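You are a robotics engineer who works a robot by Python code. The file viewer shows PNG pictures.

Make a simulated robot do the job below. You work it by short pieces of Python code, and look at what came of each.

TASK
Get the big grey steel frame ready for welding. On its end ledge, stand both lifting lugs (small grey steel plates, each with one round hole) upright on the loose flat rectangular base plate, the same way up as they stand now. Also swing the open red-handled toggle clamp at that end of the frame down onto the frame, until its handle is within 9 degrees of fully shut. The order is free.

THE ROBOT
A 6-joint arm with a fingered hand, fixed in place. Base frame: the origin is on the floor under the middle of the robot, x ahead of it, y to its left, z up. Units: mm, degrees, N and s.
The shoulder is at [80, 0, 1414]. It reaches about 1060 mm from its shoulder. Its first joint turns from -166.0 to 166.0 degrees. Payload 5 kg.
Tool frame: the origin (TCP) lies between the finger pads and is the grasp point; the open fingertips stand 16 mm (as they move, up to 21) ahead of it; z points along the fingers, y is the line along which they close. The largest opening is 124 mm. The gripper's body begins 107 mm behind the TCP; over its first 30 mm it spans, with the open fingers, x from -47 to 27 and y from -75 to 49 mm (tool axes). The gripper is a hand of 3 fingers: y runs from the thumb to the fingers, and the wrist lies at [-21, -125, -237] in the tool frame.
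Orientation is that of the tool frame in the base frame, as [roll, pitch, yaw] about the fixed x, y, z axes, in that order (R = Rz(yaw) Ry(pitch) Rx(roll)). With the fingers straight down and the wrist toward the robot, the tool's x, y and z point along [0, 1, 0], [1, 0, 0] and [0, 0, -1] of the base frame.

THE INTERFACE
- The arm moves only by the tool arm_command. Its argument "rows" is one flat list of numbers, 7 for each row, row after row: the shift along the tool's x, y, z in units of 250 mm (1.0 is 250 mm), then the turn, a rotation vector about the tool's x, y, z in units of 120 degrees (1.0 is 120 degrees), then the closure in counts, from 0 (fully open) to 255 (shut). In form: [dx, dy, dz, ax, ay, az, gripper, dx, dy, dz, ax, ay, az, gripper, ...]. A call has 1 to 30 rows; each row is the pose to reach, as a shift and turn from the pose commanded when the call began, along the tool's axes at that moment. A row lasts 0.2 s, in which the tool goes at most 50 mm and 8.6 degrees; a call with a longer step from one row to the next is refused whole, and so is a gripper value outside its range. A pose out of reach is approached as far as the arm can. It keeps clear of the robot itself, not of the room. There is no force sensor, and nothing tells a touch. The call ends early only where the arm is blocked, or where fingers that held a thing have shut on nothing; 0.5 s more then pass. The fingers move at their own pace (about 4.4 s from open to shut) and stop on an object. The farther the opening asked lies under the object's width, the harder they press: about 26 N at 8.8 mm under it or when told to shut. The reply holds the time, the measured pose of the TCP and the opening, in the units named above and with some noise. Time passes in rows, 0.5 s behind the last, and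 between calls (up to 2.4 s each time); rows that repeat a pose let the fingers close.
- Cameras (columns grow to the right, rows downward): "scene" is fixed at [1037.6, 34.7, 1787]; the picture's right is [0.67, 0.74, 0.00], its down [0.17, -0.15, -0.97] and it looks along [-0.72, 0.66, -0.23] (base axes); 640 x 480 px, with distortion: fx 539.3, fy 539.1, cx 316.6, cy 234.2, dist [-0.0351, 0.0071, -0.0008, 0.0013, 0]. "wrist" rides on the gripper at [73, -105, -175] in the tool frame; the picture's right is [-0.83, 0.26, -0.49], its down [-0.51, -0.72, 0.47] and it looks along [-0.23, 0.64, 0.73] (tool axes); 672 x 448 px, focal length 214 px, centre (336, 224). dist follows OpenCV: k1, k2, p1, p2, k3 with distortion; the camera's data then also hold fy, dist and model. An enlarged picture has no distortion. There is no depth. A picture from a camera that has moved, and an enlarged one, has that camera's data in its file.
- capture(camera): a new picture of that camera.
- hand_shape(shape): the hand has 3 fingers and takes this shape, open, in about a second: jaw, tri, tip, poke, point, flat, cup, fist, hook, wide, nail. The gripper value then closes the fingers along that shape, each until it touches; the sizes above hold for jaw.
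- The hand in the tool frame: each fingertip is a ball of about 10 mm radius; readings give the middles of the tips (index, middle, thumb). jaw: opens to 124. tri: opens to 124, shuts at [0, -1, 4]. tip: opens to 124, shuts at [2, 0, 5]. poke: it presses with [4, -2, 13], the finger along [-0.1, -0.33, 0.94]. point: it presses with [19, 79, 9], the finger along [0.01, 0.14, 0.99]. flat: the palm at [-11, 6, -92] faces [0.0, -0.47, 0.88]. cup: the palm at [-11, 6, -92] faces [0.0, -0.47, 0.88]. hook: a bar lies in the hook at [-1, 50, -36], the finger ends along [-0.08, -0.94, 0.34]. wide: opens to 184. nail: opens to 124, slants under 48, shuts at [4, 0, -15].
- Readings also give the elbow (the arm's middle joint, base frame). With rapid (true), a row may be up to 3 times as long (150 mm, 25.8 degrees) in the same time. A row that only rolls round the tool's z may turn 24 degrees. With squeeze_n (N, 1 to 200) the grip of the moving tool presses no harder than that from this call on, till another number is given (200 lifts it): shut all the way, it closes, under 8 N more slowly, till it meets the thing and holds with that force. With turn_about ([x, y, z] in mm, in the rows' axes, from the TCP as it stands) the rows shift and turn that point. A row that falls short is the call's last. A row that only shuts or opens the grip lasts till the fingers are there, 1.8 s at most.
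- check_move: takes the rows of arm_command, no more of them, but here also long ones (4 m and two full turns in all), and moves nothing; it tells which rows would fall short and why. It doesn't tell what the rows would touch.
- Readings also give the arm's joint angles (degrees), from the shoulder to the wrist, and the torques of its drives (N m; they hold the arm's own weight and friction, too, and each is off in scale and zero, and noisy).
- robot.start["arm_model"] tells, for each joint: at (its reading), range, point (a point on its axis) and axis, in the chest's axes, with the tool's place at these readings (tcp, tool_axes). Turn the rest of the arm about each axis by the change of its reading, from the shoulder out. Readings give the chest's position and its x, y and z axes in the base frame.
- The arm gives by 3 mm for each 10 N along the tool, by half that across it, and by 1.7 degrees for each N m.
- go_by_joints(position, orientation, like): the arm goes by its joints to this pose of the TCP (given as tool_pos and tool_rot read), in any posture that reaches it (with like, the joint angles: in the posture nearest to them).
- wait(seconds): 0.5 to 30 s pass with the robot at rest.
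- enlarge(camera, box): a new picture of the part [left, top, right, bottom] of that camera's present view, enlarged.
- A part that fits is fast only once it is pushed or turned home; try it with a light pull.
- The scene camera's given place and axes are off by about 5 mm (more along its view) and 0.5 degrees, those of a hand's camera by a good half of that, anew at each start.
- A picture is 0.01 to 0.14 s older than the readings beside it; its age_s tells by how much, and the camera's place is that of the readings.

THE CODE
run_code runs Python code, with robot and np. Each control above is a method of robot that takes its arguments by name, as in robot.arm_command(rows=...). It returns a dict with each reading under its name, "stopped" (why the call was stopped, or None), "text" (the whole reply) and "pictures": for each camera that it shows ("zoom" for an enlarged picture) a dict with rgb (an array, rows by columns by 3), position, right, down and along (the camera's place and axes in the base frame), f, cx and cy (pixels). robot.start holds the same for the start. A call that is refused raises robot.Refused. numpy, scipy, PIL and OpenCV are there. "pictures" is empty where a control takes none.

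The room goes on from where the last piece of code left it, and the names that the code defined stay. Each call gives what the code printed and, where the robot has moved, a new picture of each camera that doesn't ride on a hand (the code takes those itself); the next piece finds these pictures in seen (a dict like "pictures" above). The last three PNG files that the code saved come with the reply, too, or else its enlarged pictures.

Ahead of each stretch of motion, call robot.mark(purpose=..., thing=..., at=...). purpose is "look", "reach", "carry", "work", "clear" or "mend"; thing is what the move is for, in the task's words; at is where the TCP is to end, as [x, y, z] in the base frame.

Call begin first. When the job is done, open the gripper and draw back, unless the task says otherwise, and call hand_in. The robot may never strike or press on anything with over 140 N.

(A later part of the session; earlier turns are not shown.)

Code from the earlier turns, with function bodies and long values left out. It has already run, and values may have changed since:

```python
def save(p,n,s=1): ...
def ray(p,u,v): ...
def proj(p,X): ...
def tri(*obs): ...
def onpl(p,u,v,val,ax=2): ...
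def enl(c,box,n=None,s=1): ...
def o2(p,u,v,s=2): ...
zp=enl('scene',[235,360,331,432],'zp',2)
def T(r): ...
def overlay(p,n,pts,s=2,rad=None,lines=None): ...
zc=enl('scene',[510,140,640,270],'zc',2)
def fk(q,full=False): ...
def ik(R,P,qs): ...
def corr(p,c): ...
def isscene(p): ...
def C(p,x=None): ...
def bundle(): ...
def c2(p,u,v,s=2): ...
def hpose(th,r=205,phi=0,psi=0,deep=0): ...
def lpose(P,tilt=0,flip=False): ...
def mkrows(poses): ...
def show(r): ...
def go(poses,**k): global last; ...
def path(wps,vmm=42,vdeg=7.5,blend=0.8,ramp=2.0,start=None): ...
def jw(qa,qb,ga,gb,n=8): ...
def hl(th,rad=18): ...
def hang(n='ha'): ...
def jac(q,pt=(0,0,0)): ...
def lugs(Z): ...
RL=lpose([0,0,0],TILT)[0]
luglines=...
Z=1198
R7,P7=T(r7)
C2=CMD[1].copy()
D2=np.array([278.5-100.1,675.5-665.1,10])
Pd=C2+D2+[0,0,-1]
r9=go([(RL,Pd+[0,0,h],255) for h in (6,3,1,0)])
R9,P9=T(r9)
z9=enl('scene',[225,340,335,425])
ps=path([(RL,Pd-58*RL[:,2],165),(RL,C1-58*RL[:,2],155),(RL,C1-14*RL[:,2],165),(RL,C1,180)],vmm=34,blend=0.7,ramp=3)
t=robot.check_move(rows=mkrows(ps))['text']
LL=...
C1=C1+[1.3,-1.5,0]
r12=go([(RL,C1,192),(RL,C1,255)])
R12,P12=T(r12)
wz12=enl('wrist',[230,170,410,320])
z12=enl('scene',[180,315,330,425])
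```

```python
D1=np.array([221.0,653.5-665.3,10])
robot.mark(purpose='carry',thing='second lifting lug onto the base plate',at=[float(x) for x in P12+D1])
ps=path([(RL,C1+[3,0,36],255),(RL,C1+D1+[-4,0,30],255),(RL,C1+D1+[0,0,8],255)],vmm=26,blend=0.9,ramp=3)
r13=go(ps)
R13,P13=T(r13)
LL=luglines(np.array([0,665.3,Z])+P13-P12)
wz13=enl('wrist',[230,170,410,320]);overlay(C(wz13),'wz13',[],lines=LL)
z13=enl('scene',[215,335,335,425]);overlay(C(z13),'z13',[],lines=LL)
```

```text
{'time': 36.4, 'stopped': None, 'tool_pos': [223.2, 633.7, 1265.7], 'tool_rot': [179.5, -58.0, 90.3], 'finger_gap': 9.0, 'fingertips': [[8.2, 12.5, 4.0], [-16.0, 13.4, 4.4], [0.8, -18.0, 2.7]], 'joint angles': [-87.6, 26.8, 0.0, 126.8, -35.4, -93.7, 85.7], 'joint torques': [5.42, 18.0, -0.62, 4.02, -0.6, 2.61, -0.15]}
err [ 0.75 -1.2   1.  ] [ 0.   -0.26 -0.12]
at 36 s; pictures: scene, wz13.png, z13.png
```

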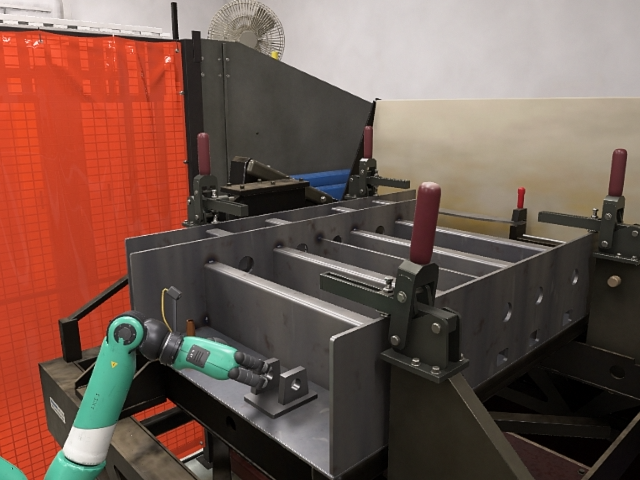

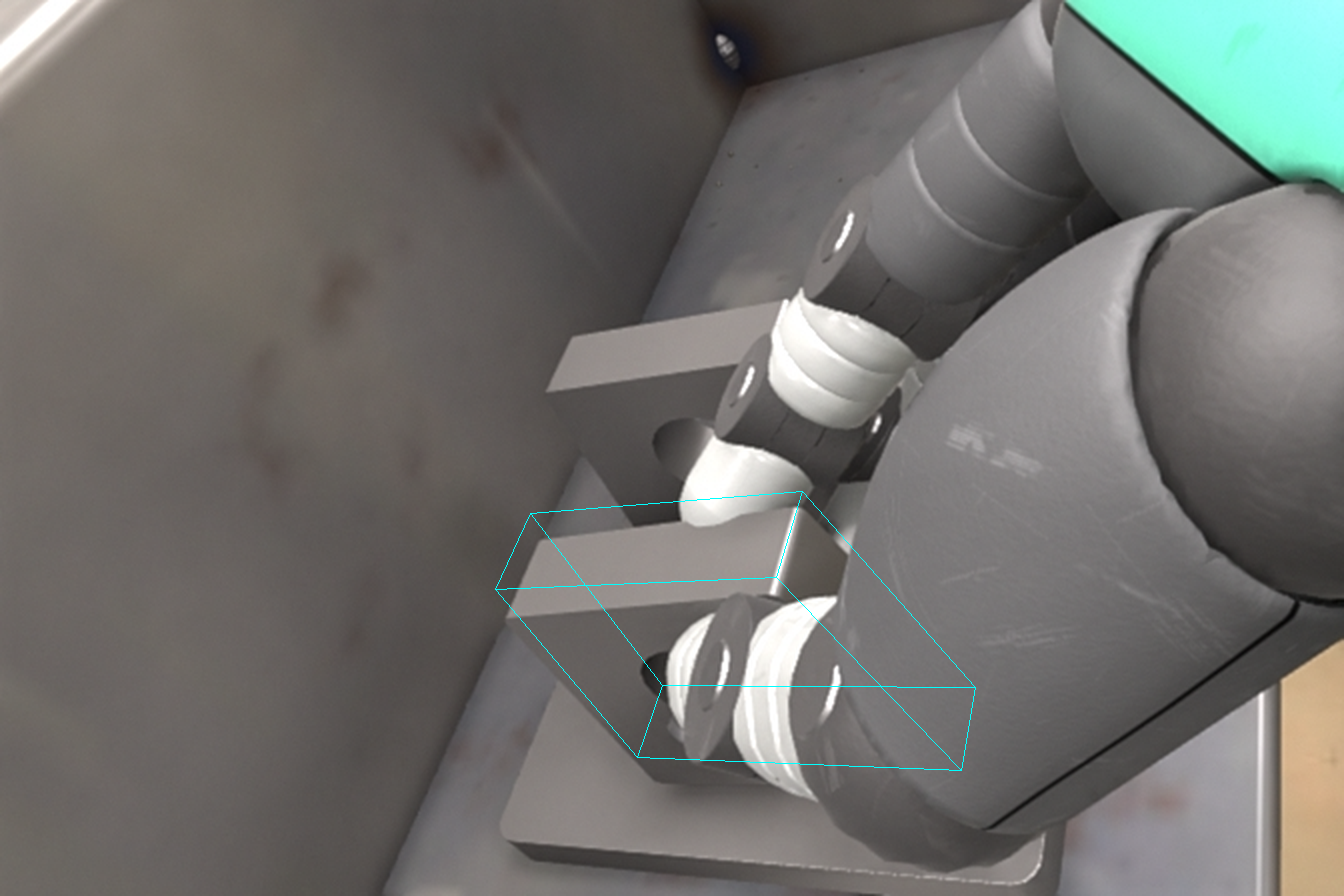

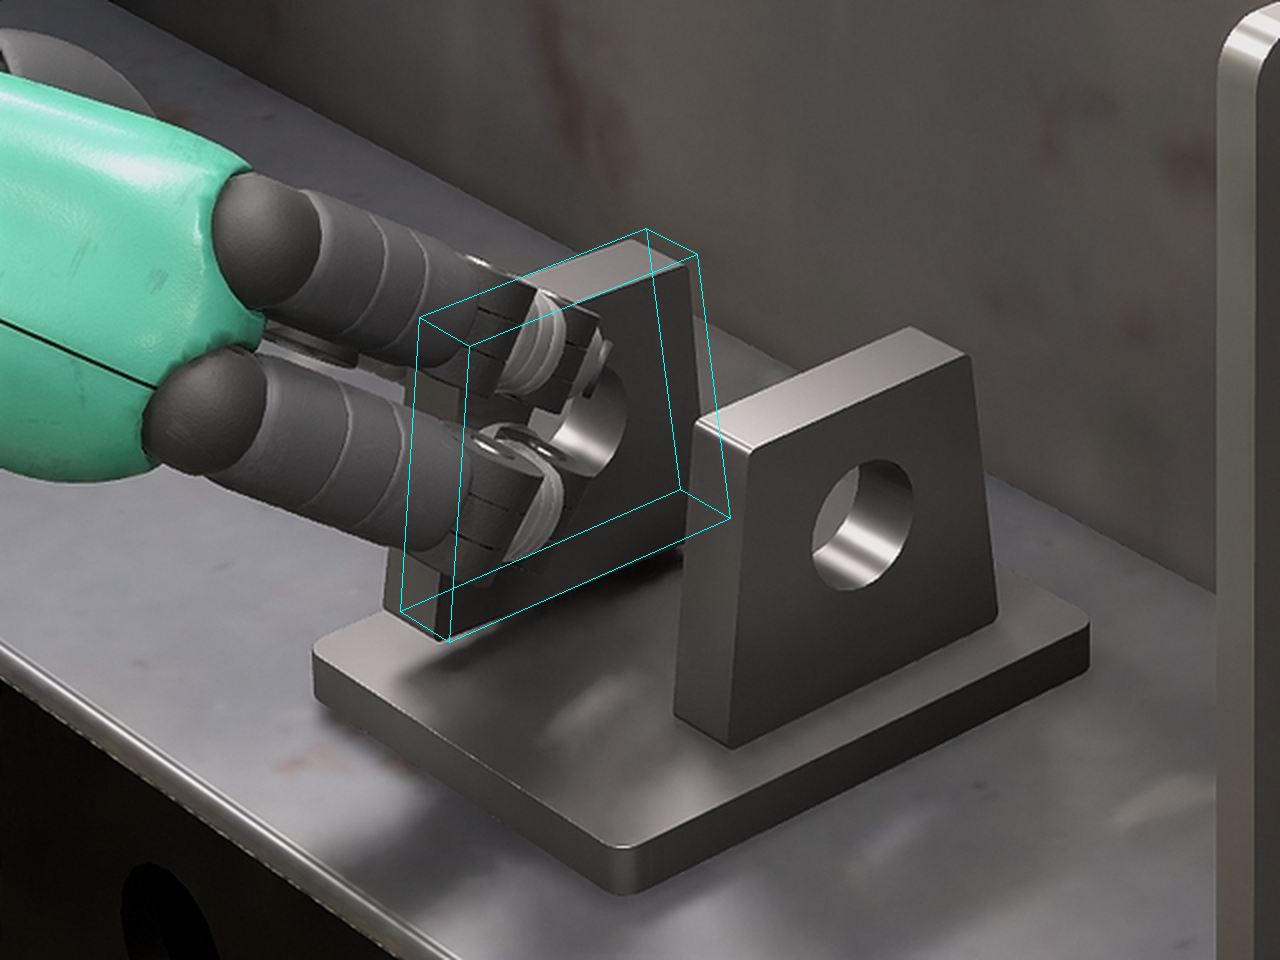

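```python
Pd=C1+D1+[0,0,-1]
r14=go([(RL,Pd+[0,0,h],255) for h in (6,3,1,0)])
R14,P14=T(r14)
z14=enl('scene',[215,335,335,425],'z14',2)
if r14['stopped'] is None and abs(P14[2]-(P12[2]+10))<2.5:
    robot.mark(purpose='clear',thing='second lifting lug',at=[float(x) for x in P14-130*RL[:,2]+[0,0,40]])
    r15=go([(RL,Pd,188)])
    z15=enl('scene',[215,335,335,425],'z15',2)
    wz15=enl('wrist',[230,170,410,320],'wz15',2)
```

```text
{'time': 37.7, 'stopped': None, 'tool_pos': [222.6, 633.9, 1260.2], 'tool_rot': [179.5, -58.5, 90.1], 'finger_gap': 8.7, 'fingertips': [[6.1, 12.1, 5.2], [-15.7, 13.1, 3.9], [-1.6, -18.0, 3.4]], 'joint angles': [-87.8, 25.7, 0.0, 126.8, -35.5, -92.5, 86.7], 'joint torques': [5.59, 14.68, -0.59, 0.84, 0.23, 1.1, -0.54]}
err [ 0.15 -1.    4.5 ] [ 0.5  -0.26 -0.33]
{'time': 39.1, 'stopped': None, 'tool_pos': [223.6, 634.0, 1256.9], 'tool_rot': [179.7, -58.1, 90.1], 'finger_gap': 31.9, 'fingertips': [[7.8, 26.9, 4.8], [-15.0, 25.5, 4.6], [-0.6, -28.0, 3.7]], 'joint angles': [-87.8, 25.5, 0.0, 126.6, -35.5, -92.5, 86.7], 'joint torques': [6.16, 16.34, -0.69, 2.57, -0.29, 1.48, -0.44]}
err [ 1.15 -0.9   1.2 ] [ 0.1  -0.16 -0.15]
at 39 s; pictures: scene, z14.png, z15.png, wz15.png
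```

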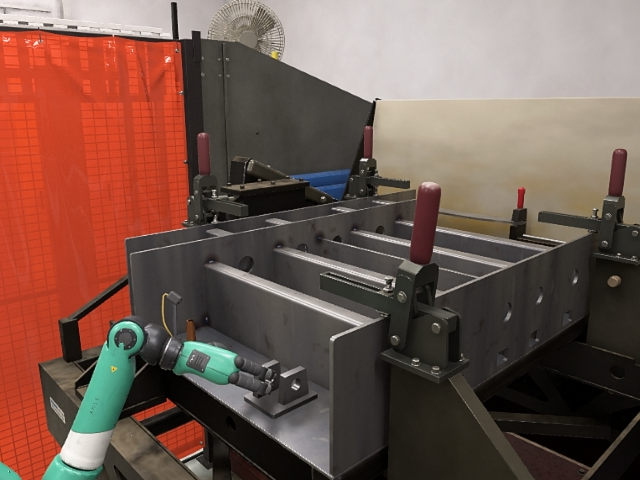

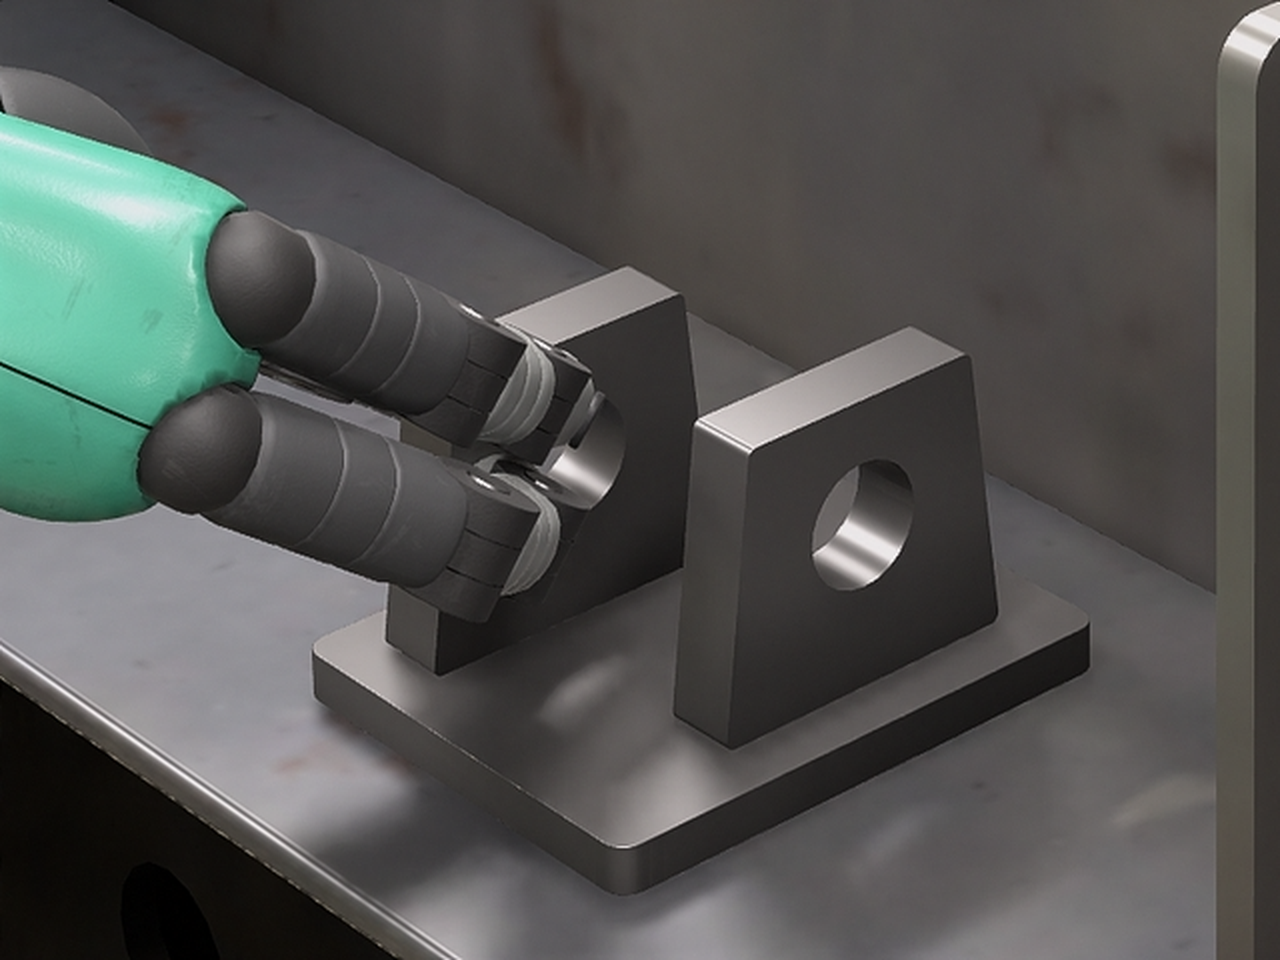

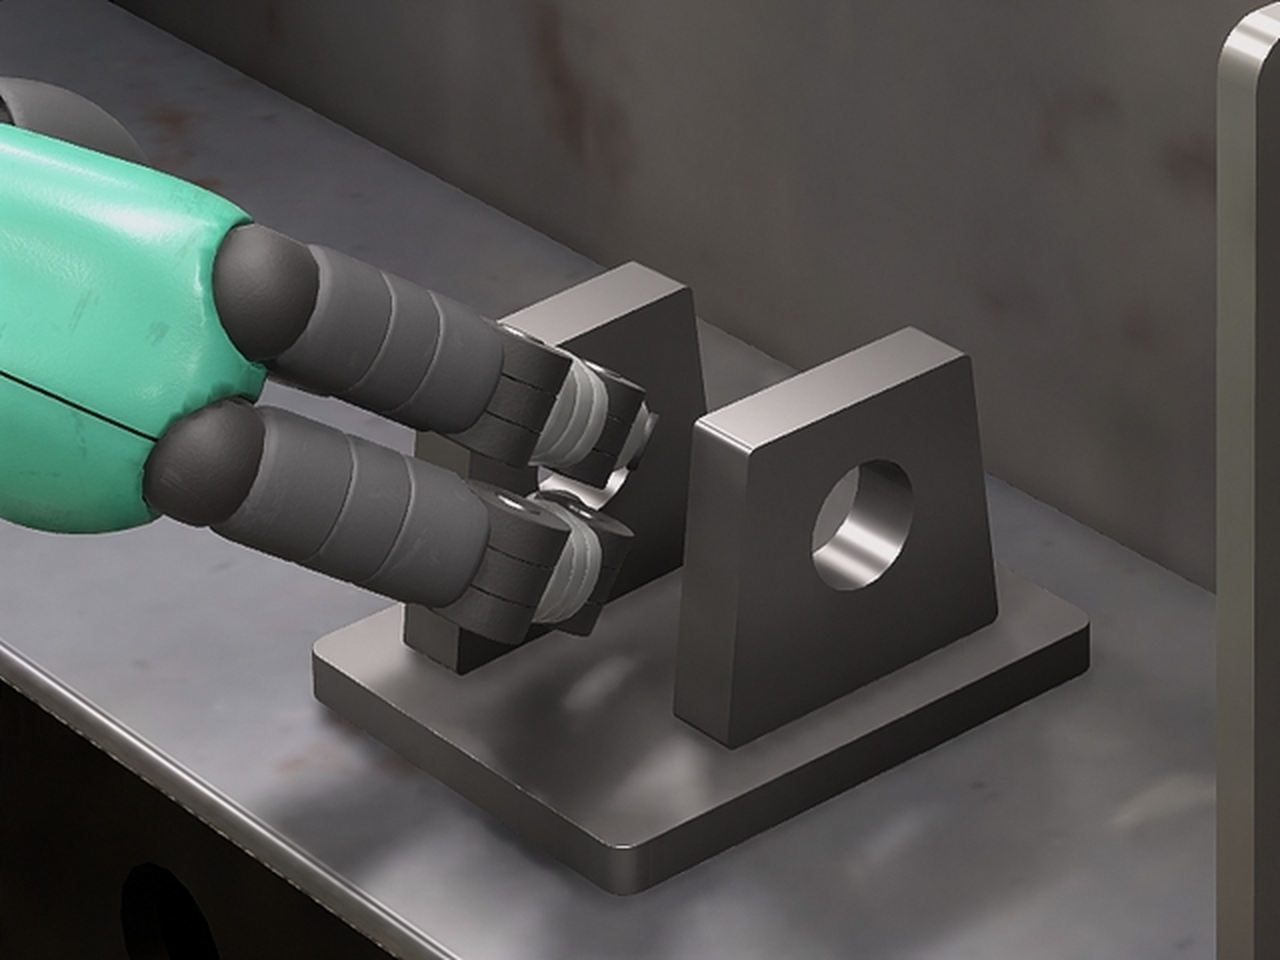

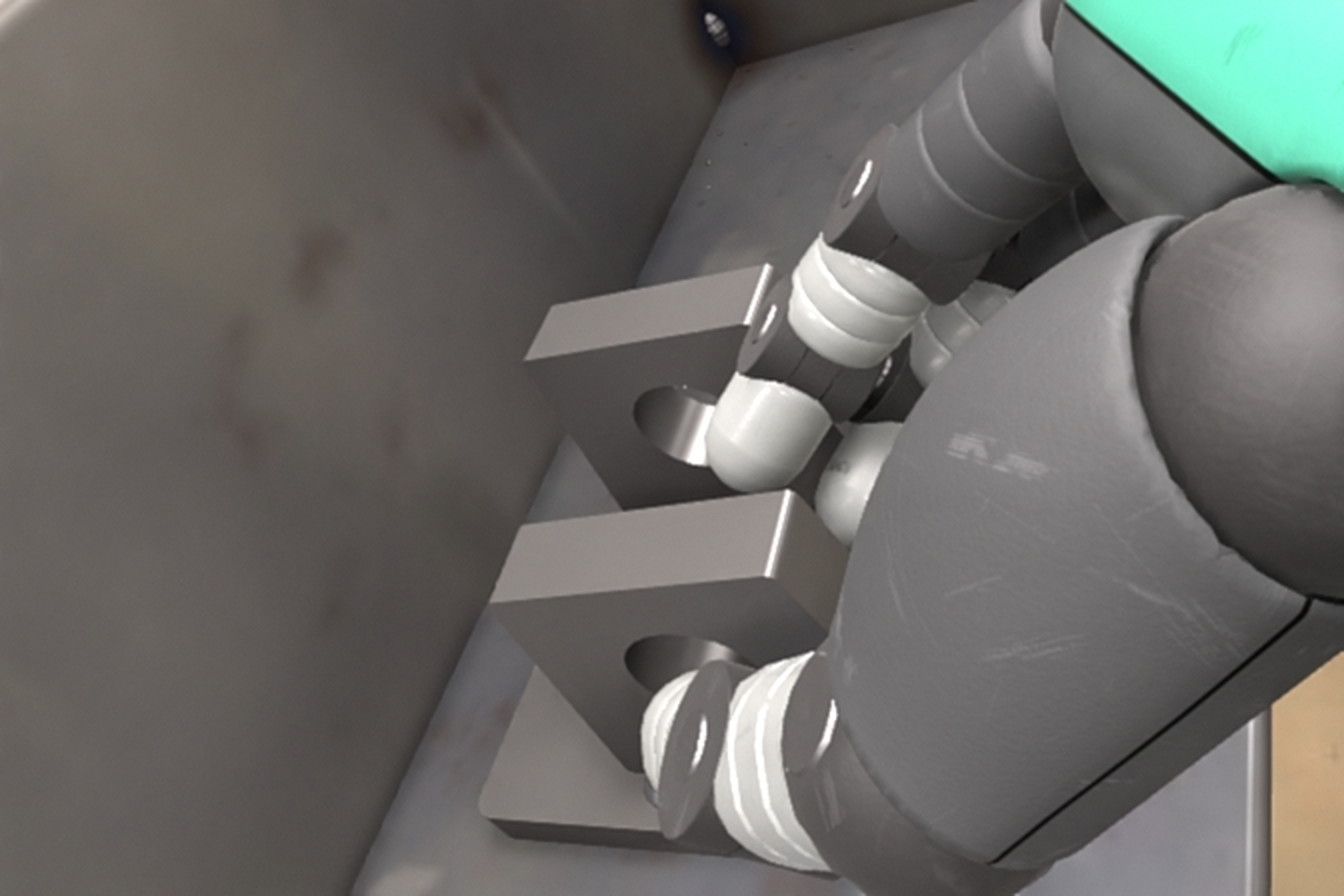

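```python
end=Pd-110*RL[:,2]+[0,0,70]
ps=path([(RL,Pd-50*RL[:,2],188),(RL,end,0)],vmm=17,blend=1,ramp=2)
for p in ps: print(p[1],p[2])
t=robot.check_move(rows=mkrows(ps))['text'];print(t)
if t.startswith('every'):
    robot.mark(purpose='clear',thing='lifting lugs on the base plate',at=[float(x) for x in end])
    r16=go(ps)
    z16=enl('scene',[175,310,335,430],'z16',2)
    za=hang()
    w16=robot.capture(camera='wrist')['pictures']['wrist'];save(w16,'w16',2)
```

```text
[ 222.45  631.36 1257.91] 188.0
[ 222.45  620.87 1264.47] 188.0
[ 222.45  606.98 1273.15] 188.0
[ 222.45  594.86 1283.44] 188.0
[ 222.45  585.54 1296.28] 162.0883471948448
[ 222.45  578.16 1310.88] 135.0285229553048
[ 222.45  570.84 1325.53] 107.96869871576473
[ 222.45  563.51 1340.18] 80.90887447622471
[ 222.45  556.19 1354.83] 53.84905023668466
[ 222.45  548.87 1369.49] 26.789225997144626
[ 222.45  543.41 1380.4 ] 6.6296569386873045
[ 222.45  541.61 1383.99] 0.0
every row is in reach
fingertips at the last pose, as now bent (base frame): [[249.0, 549.0, 1389.0], [249.0, 537.0, 1369.0], [195.0, 544.0, 1383.0]]
{'time': 42.2, 'stopped': None, 'tool_pos': [222.1, 542.9, 1382.8], 'tool_rot': [179.0, -58.5, 90.7], 'finger_gap': 119.2, 'fingertips': [[9.2, 70.8, 3.5], [-15.8, 70.3, 5.3], [-0.3, -72.3, 1.8]], 'joint angles': [-87.2, 39.8, 0.0, 141.0, -39.4, -114.9, 68.7], 'joint torques': [6.42, 15.86, -0.55, -2.35, 0.71, 1.72, -0.41]}
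err [-0.35  1.29 -1.19] [ 0.5  -0.52 -0.15]
at 42 s; pictures: scene, z16.png, ha.png, w16.png
```

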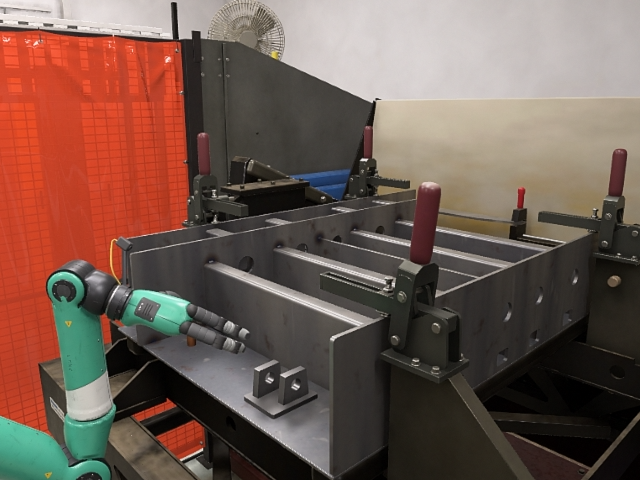

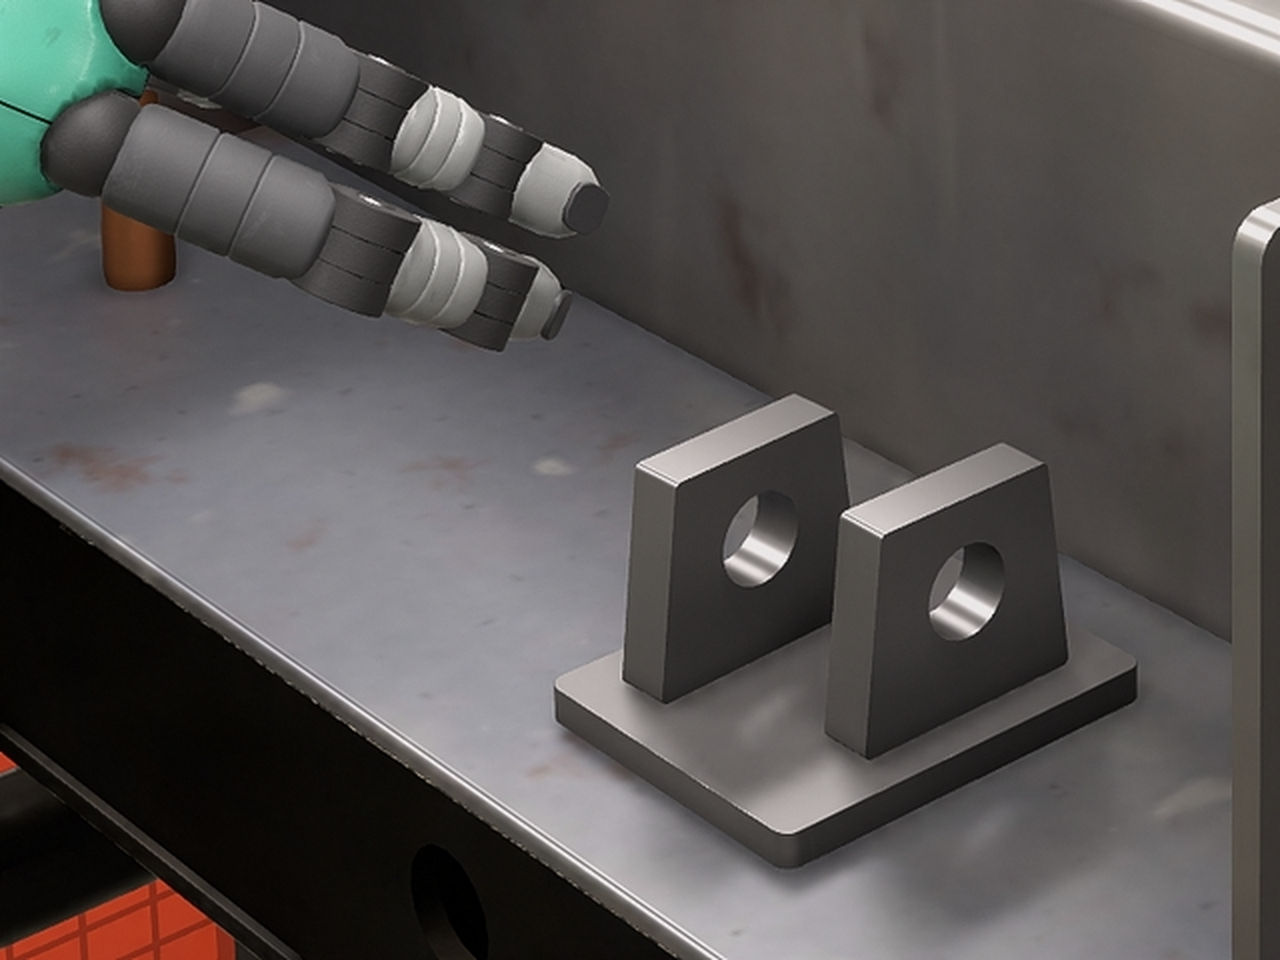

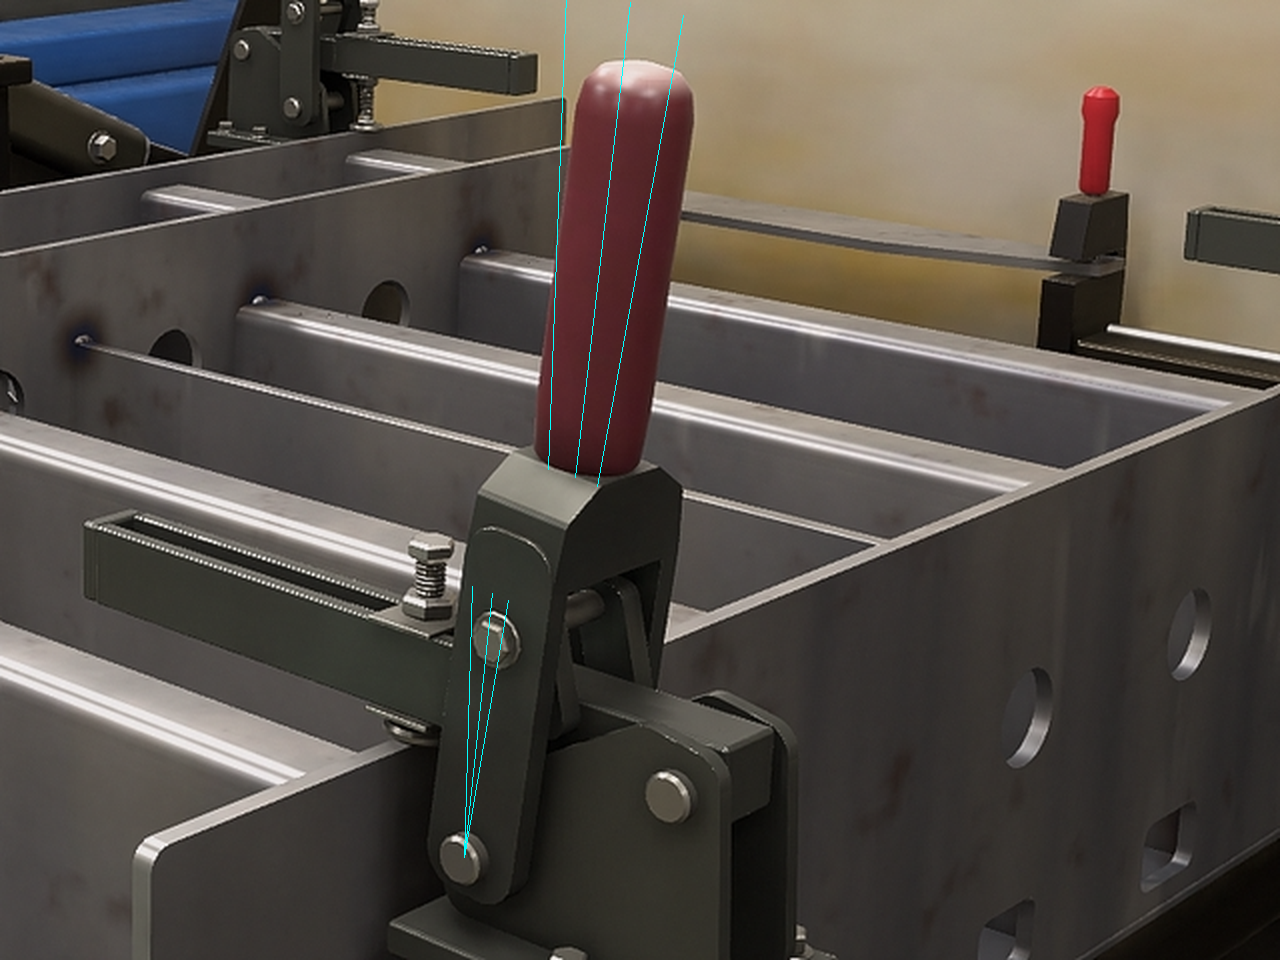

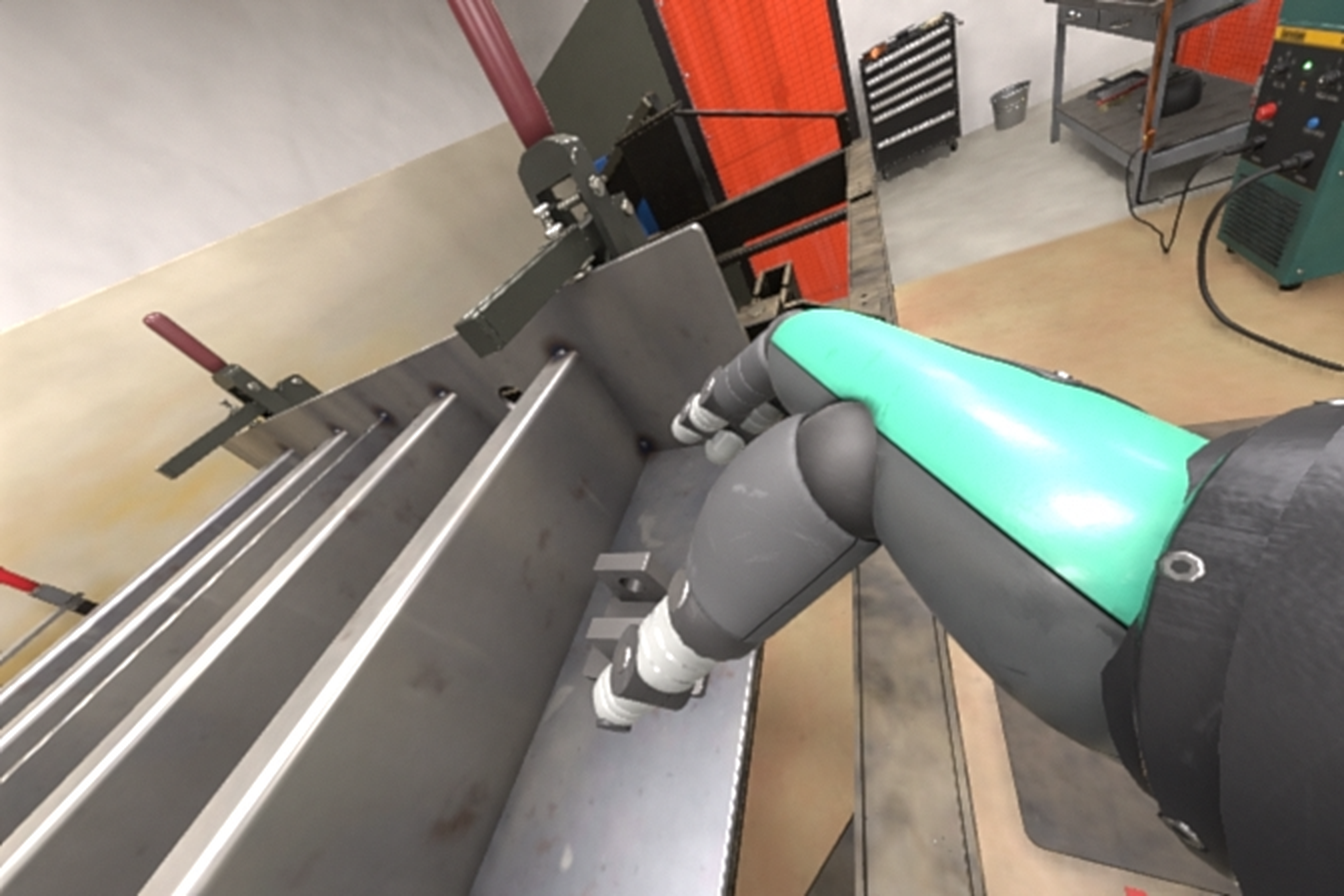

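```python
def ang(a,b): return np.degrees(np.arctan2((b-a)[2],(b-a)[0]))
a=onpl(*c2(za,457,861),663.4,1);print('near',ang(a,onpl(*c2(za,490,643),666.5,1)),ang(a,onpl(*c2(za,636,70),703.5,1)))
y=onpl(*c2(zc,935,767),543.5,0)[1];a=onpl(*c2(zc,935,767),y,1);print('far shut',ang(a,onpl(*c2(zc,959,566),y+3.1,1)),ang(a,onpl(*c2(zc,1057,68),y+40.1,1)))
for uv in ((622,681),(664,705),(824,736),(866,760),(1068,661)): print(onpl(*c2(z16,*uv),1208))
for uv in ((547,684),(788,838),(1145,664)): print('plate',onpl(*c2(z16,*uv),1208))
for uv in ((115,478),(513,735),(1110,438)): print('plate at start',onpl(*c2(zp,*uv),1208))
```

```text
near 83.9368145911202 83.92359434657459
far shut 90.86849379311089 90.17495995934019
[ 213.52  619.33 1208.  ]
[ 230.64  620.12 1208.  ]
[ 270.78  640.66 1208.  ]
[ 286.91  641.21 1208.  ]
[ 286.14  710.55 1208.  ]
plate [ 201.26  604.24 1208.  ]
plate [ 301.11  604.89 1208.  ]
plate [ 301.19  724.2  1208.  ]
plate at start [ 201.41  604.43 1208.  ]
plate at start [ 301.06  604.63 1208.  ]
plate at start [ 299.79  725.75 1208.  ]
at 42 s; pictures: none, as the robot has not moved
```

Request:
hand_in()

```text
Handed in.
```

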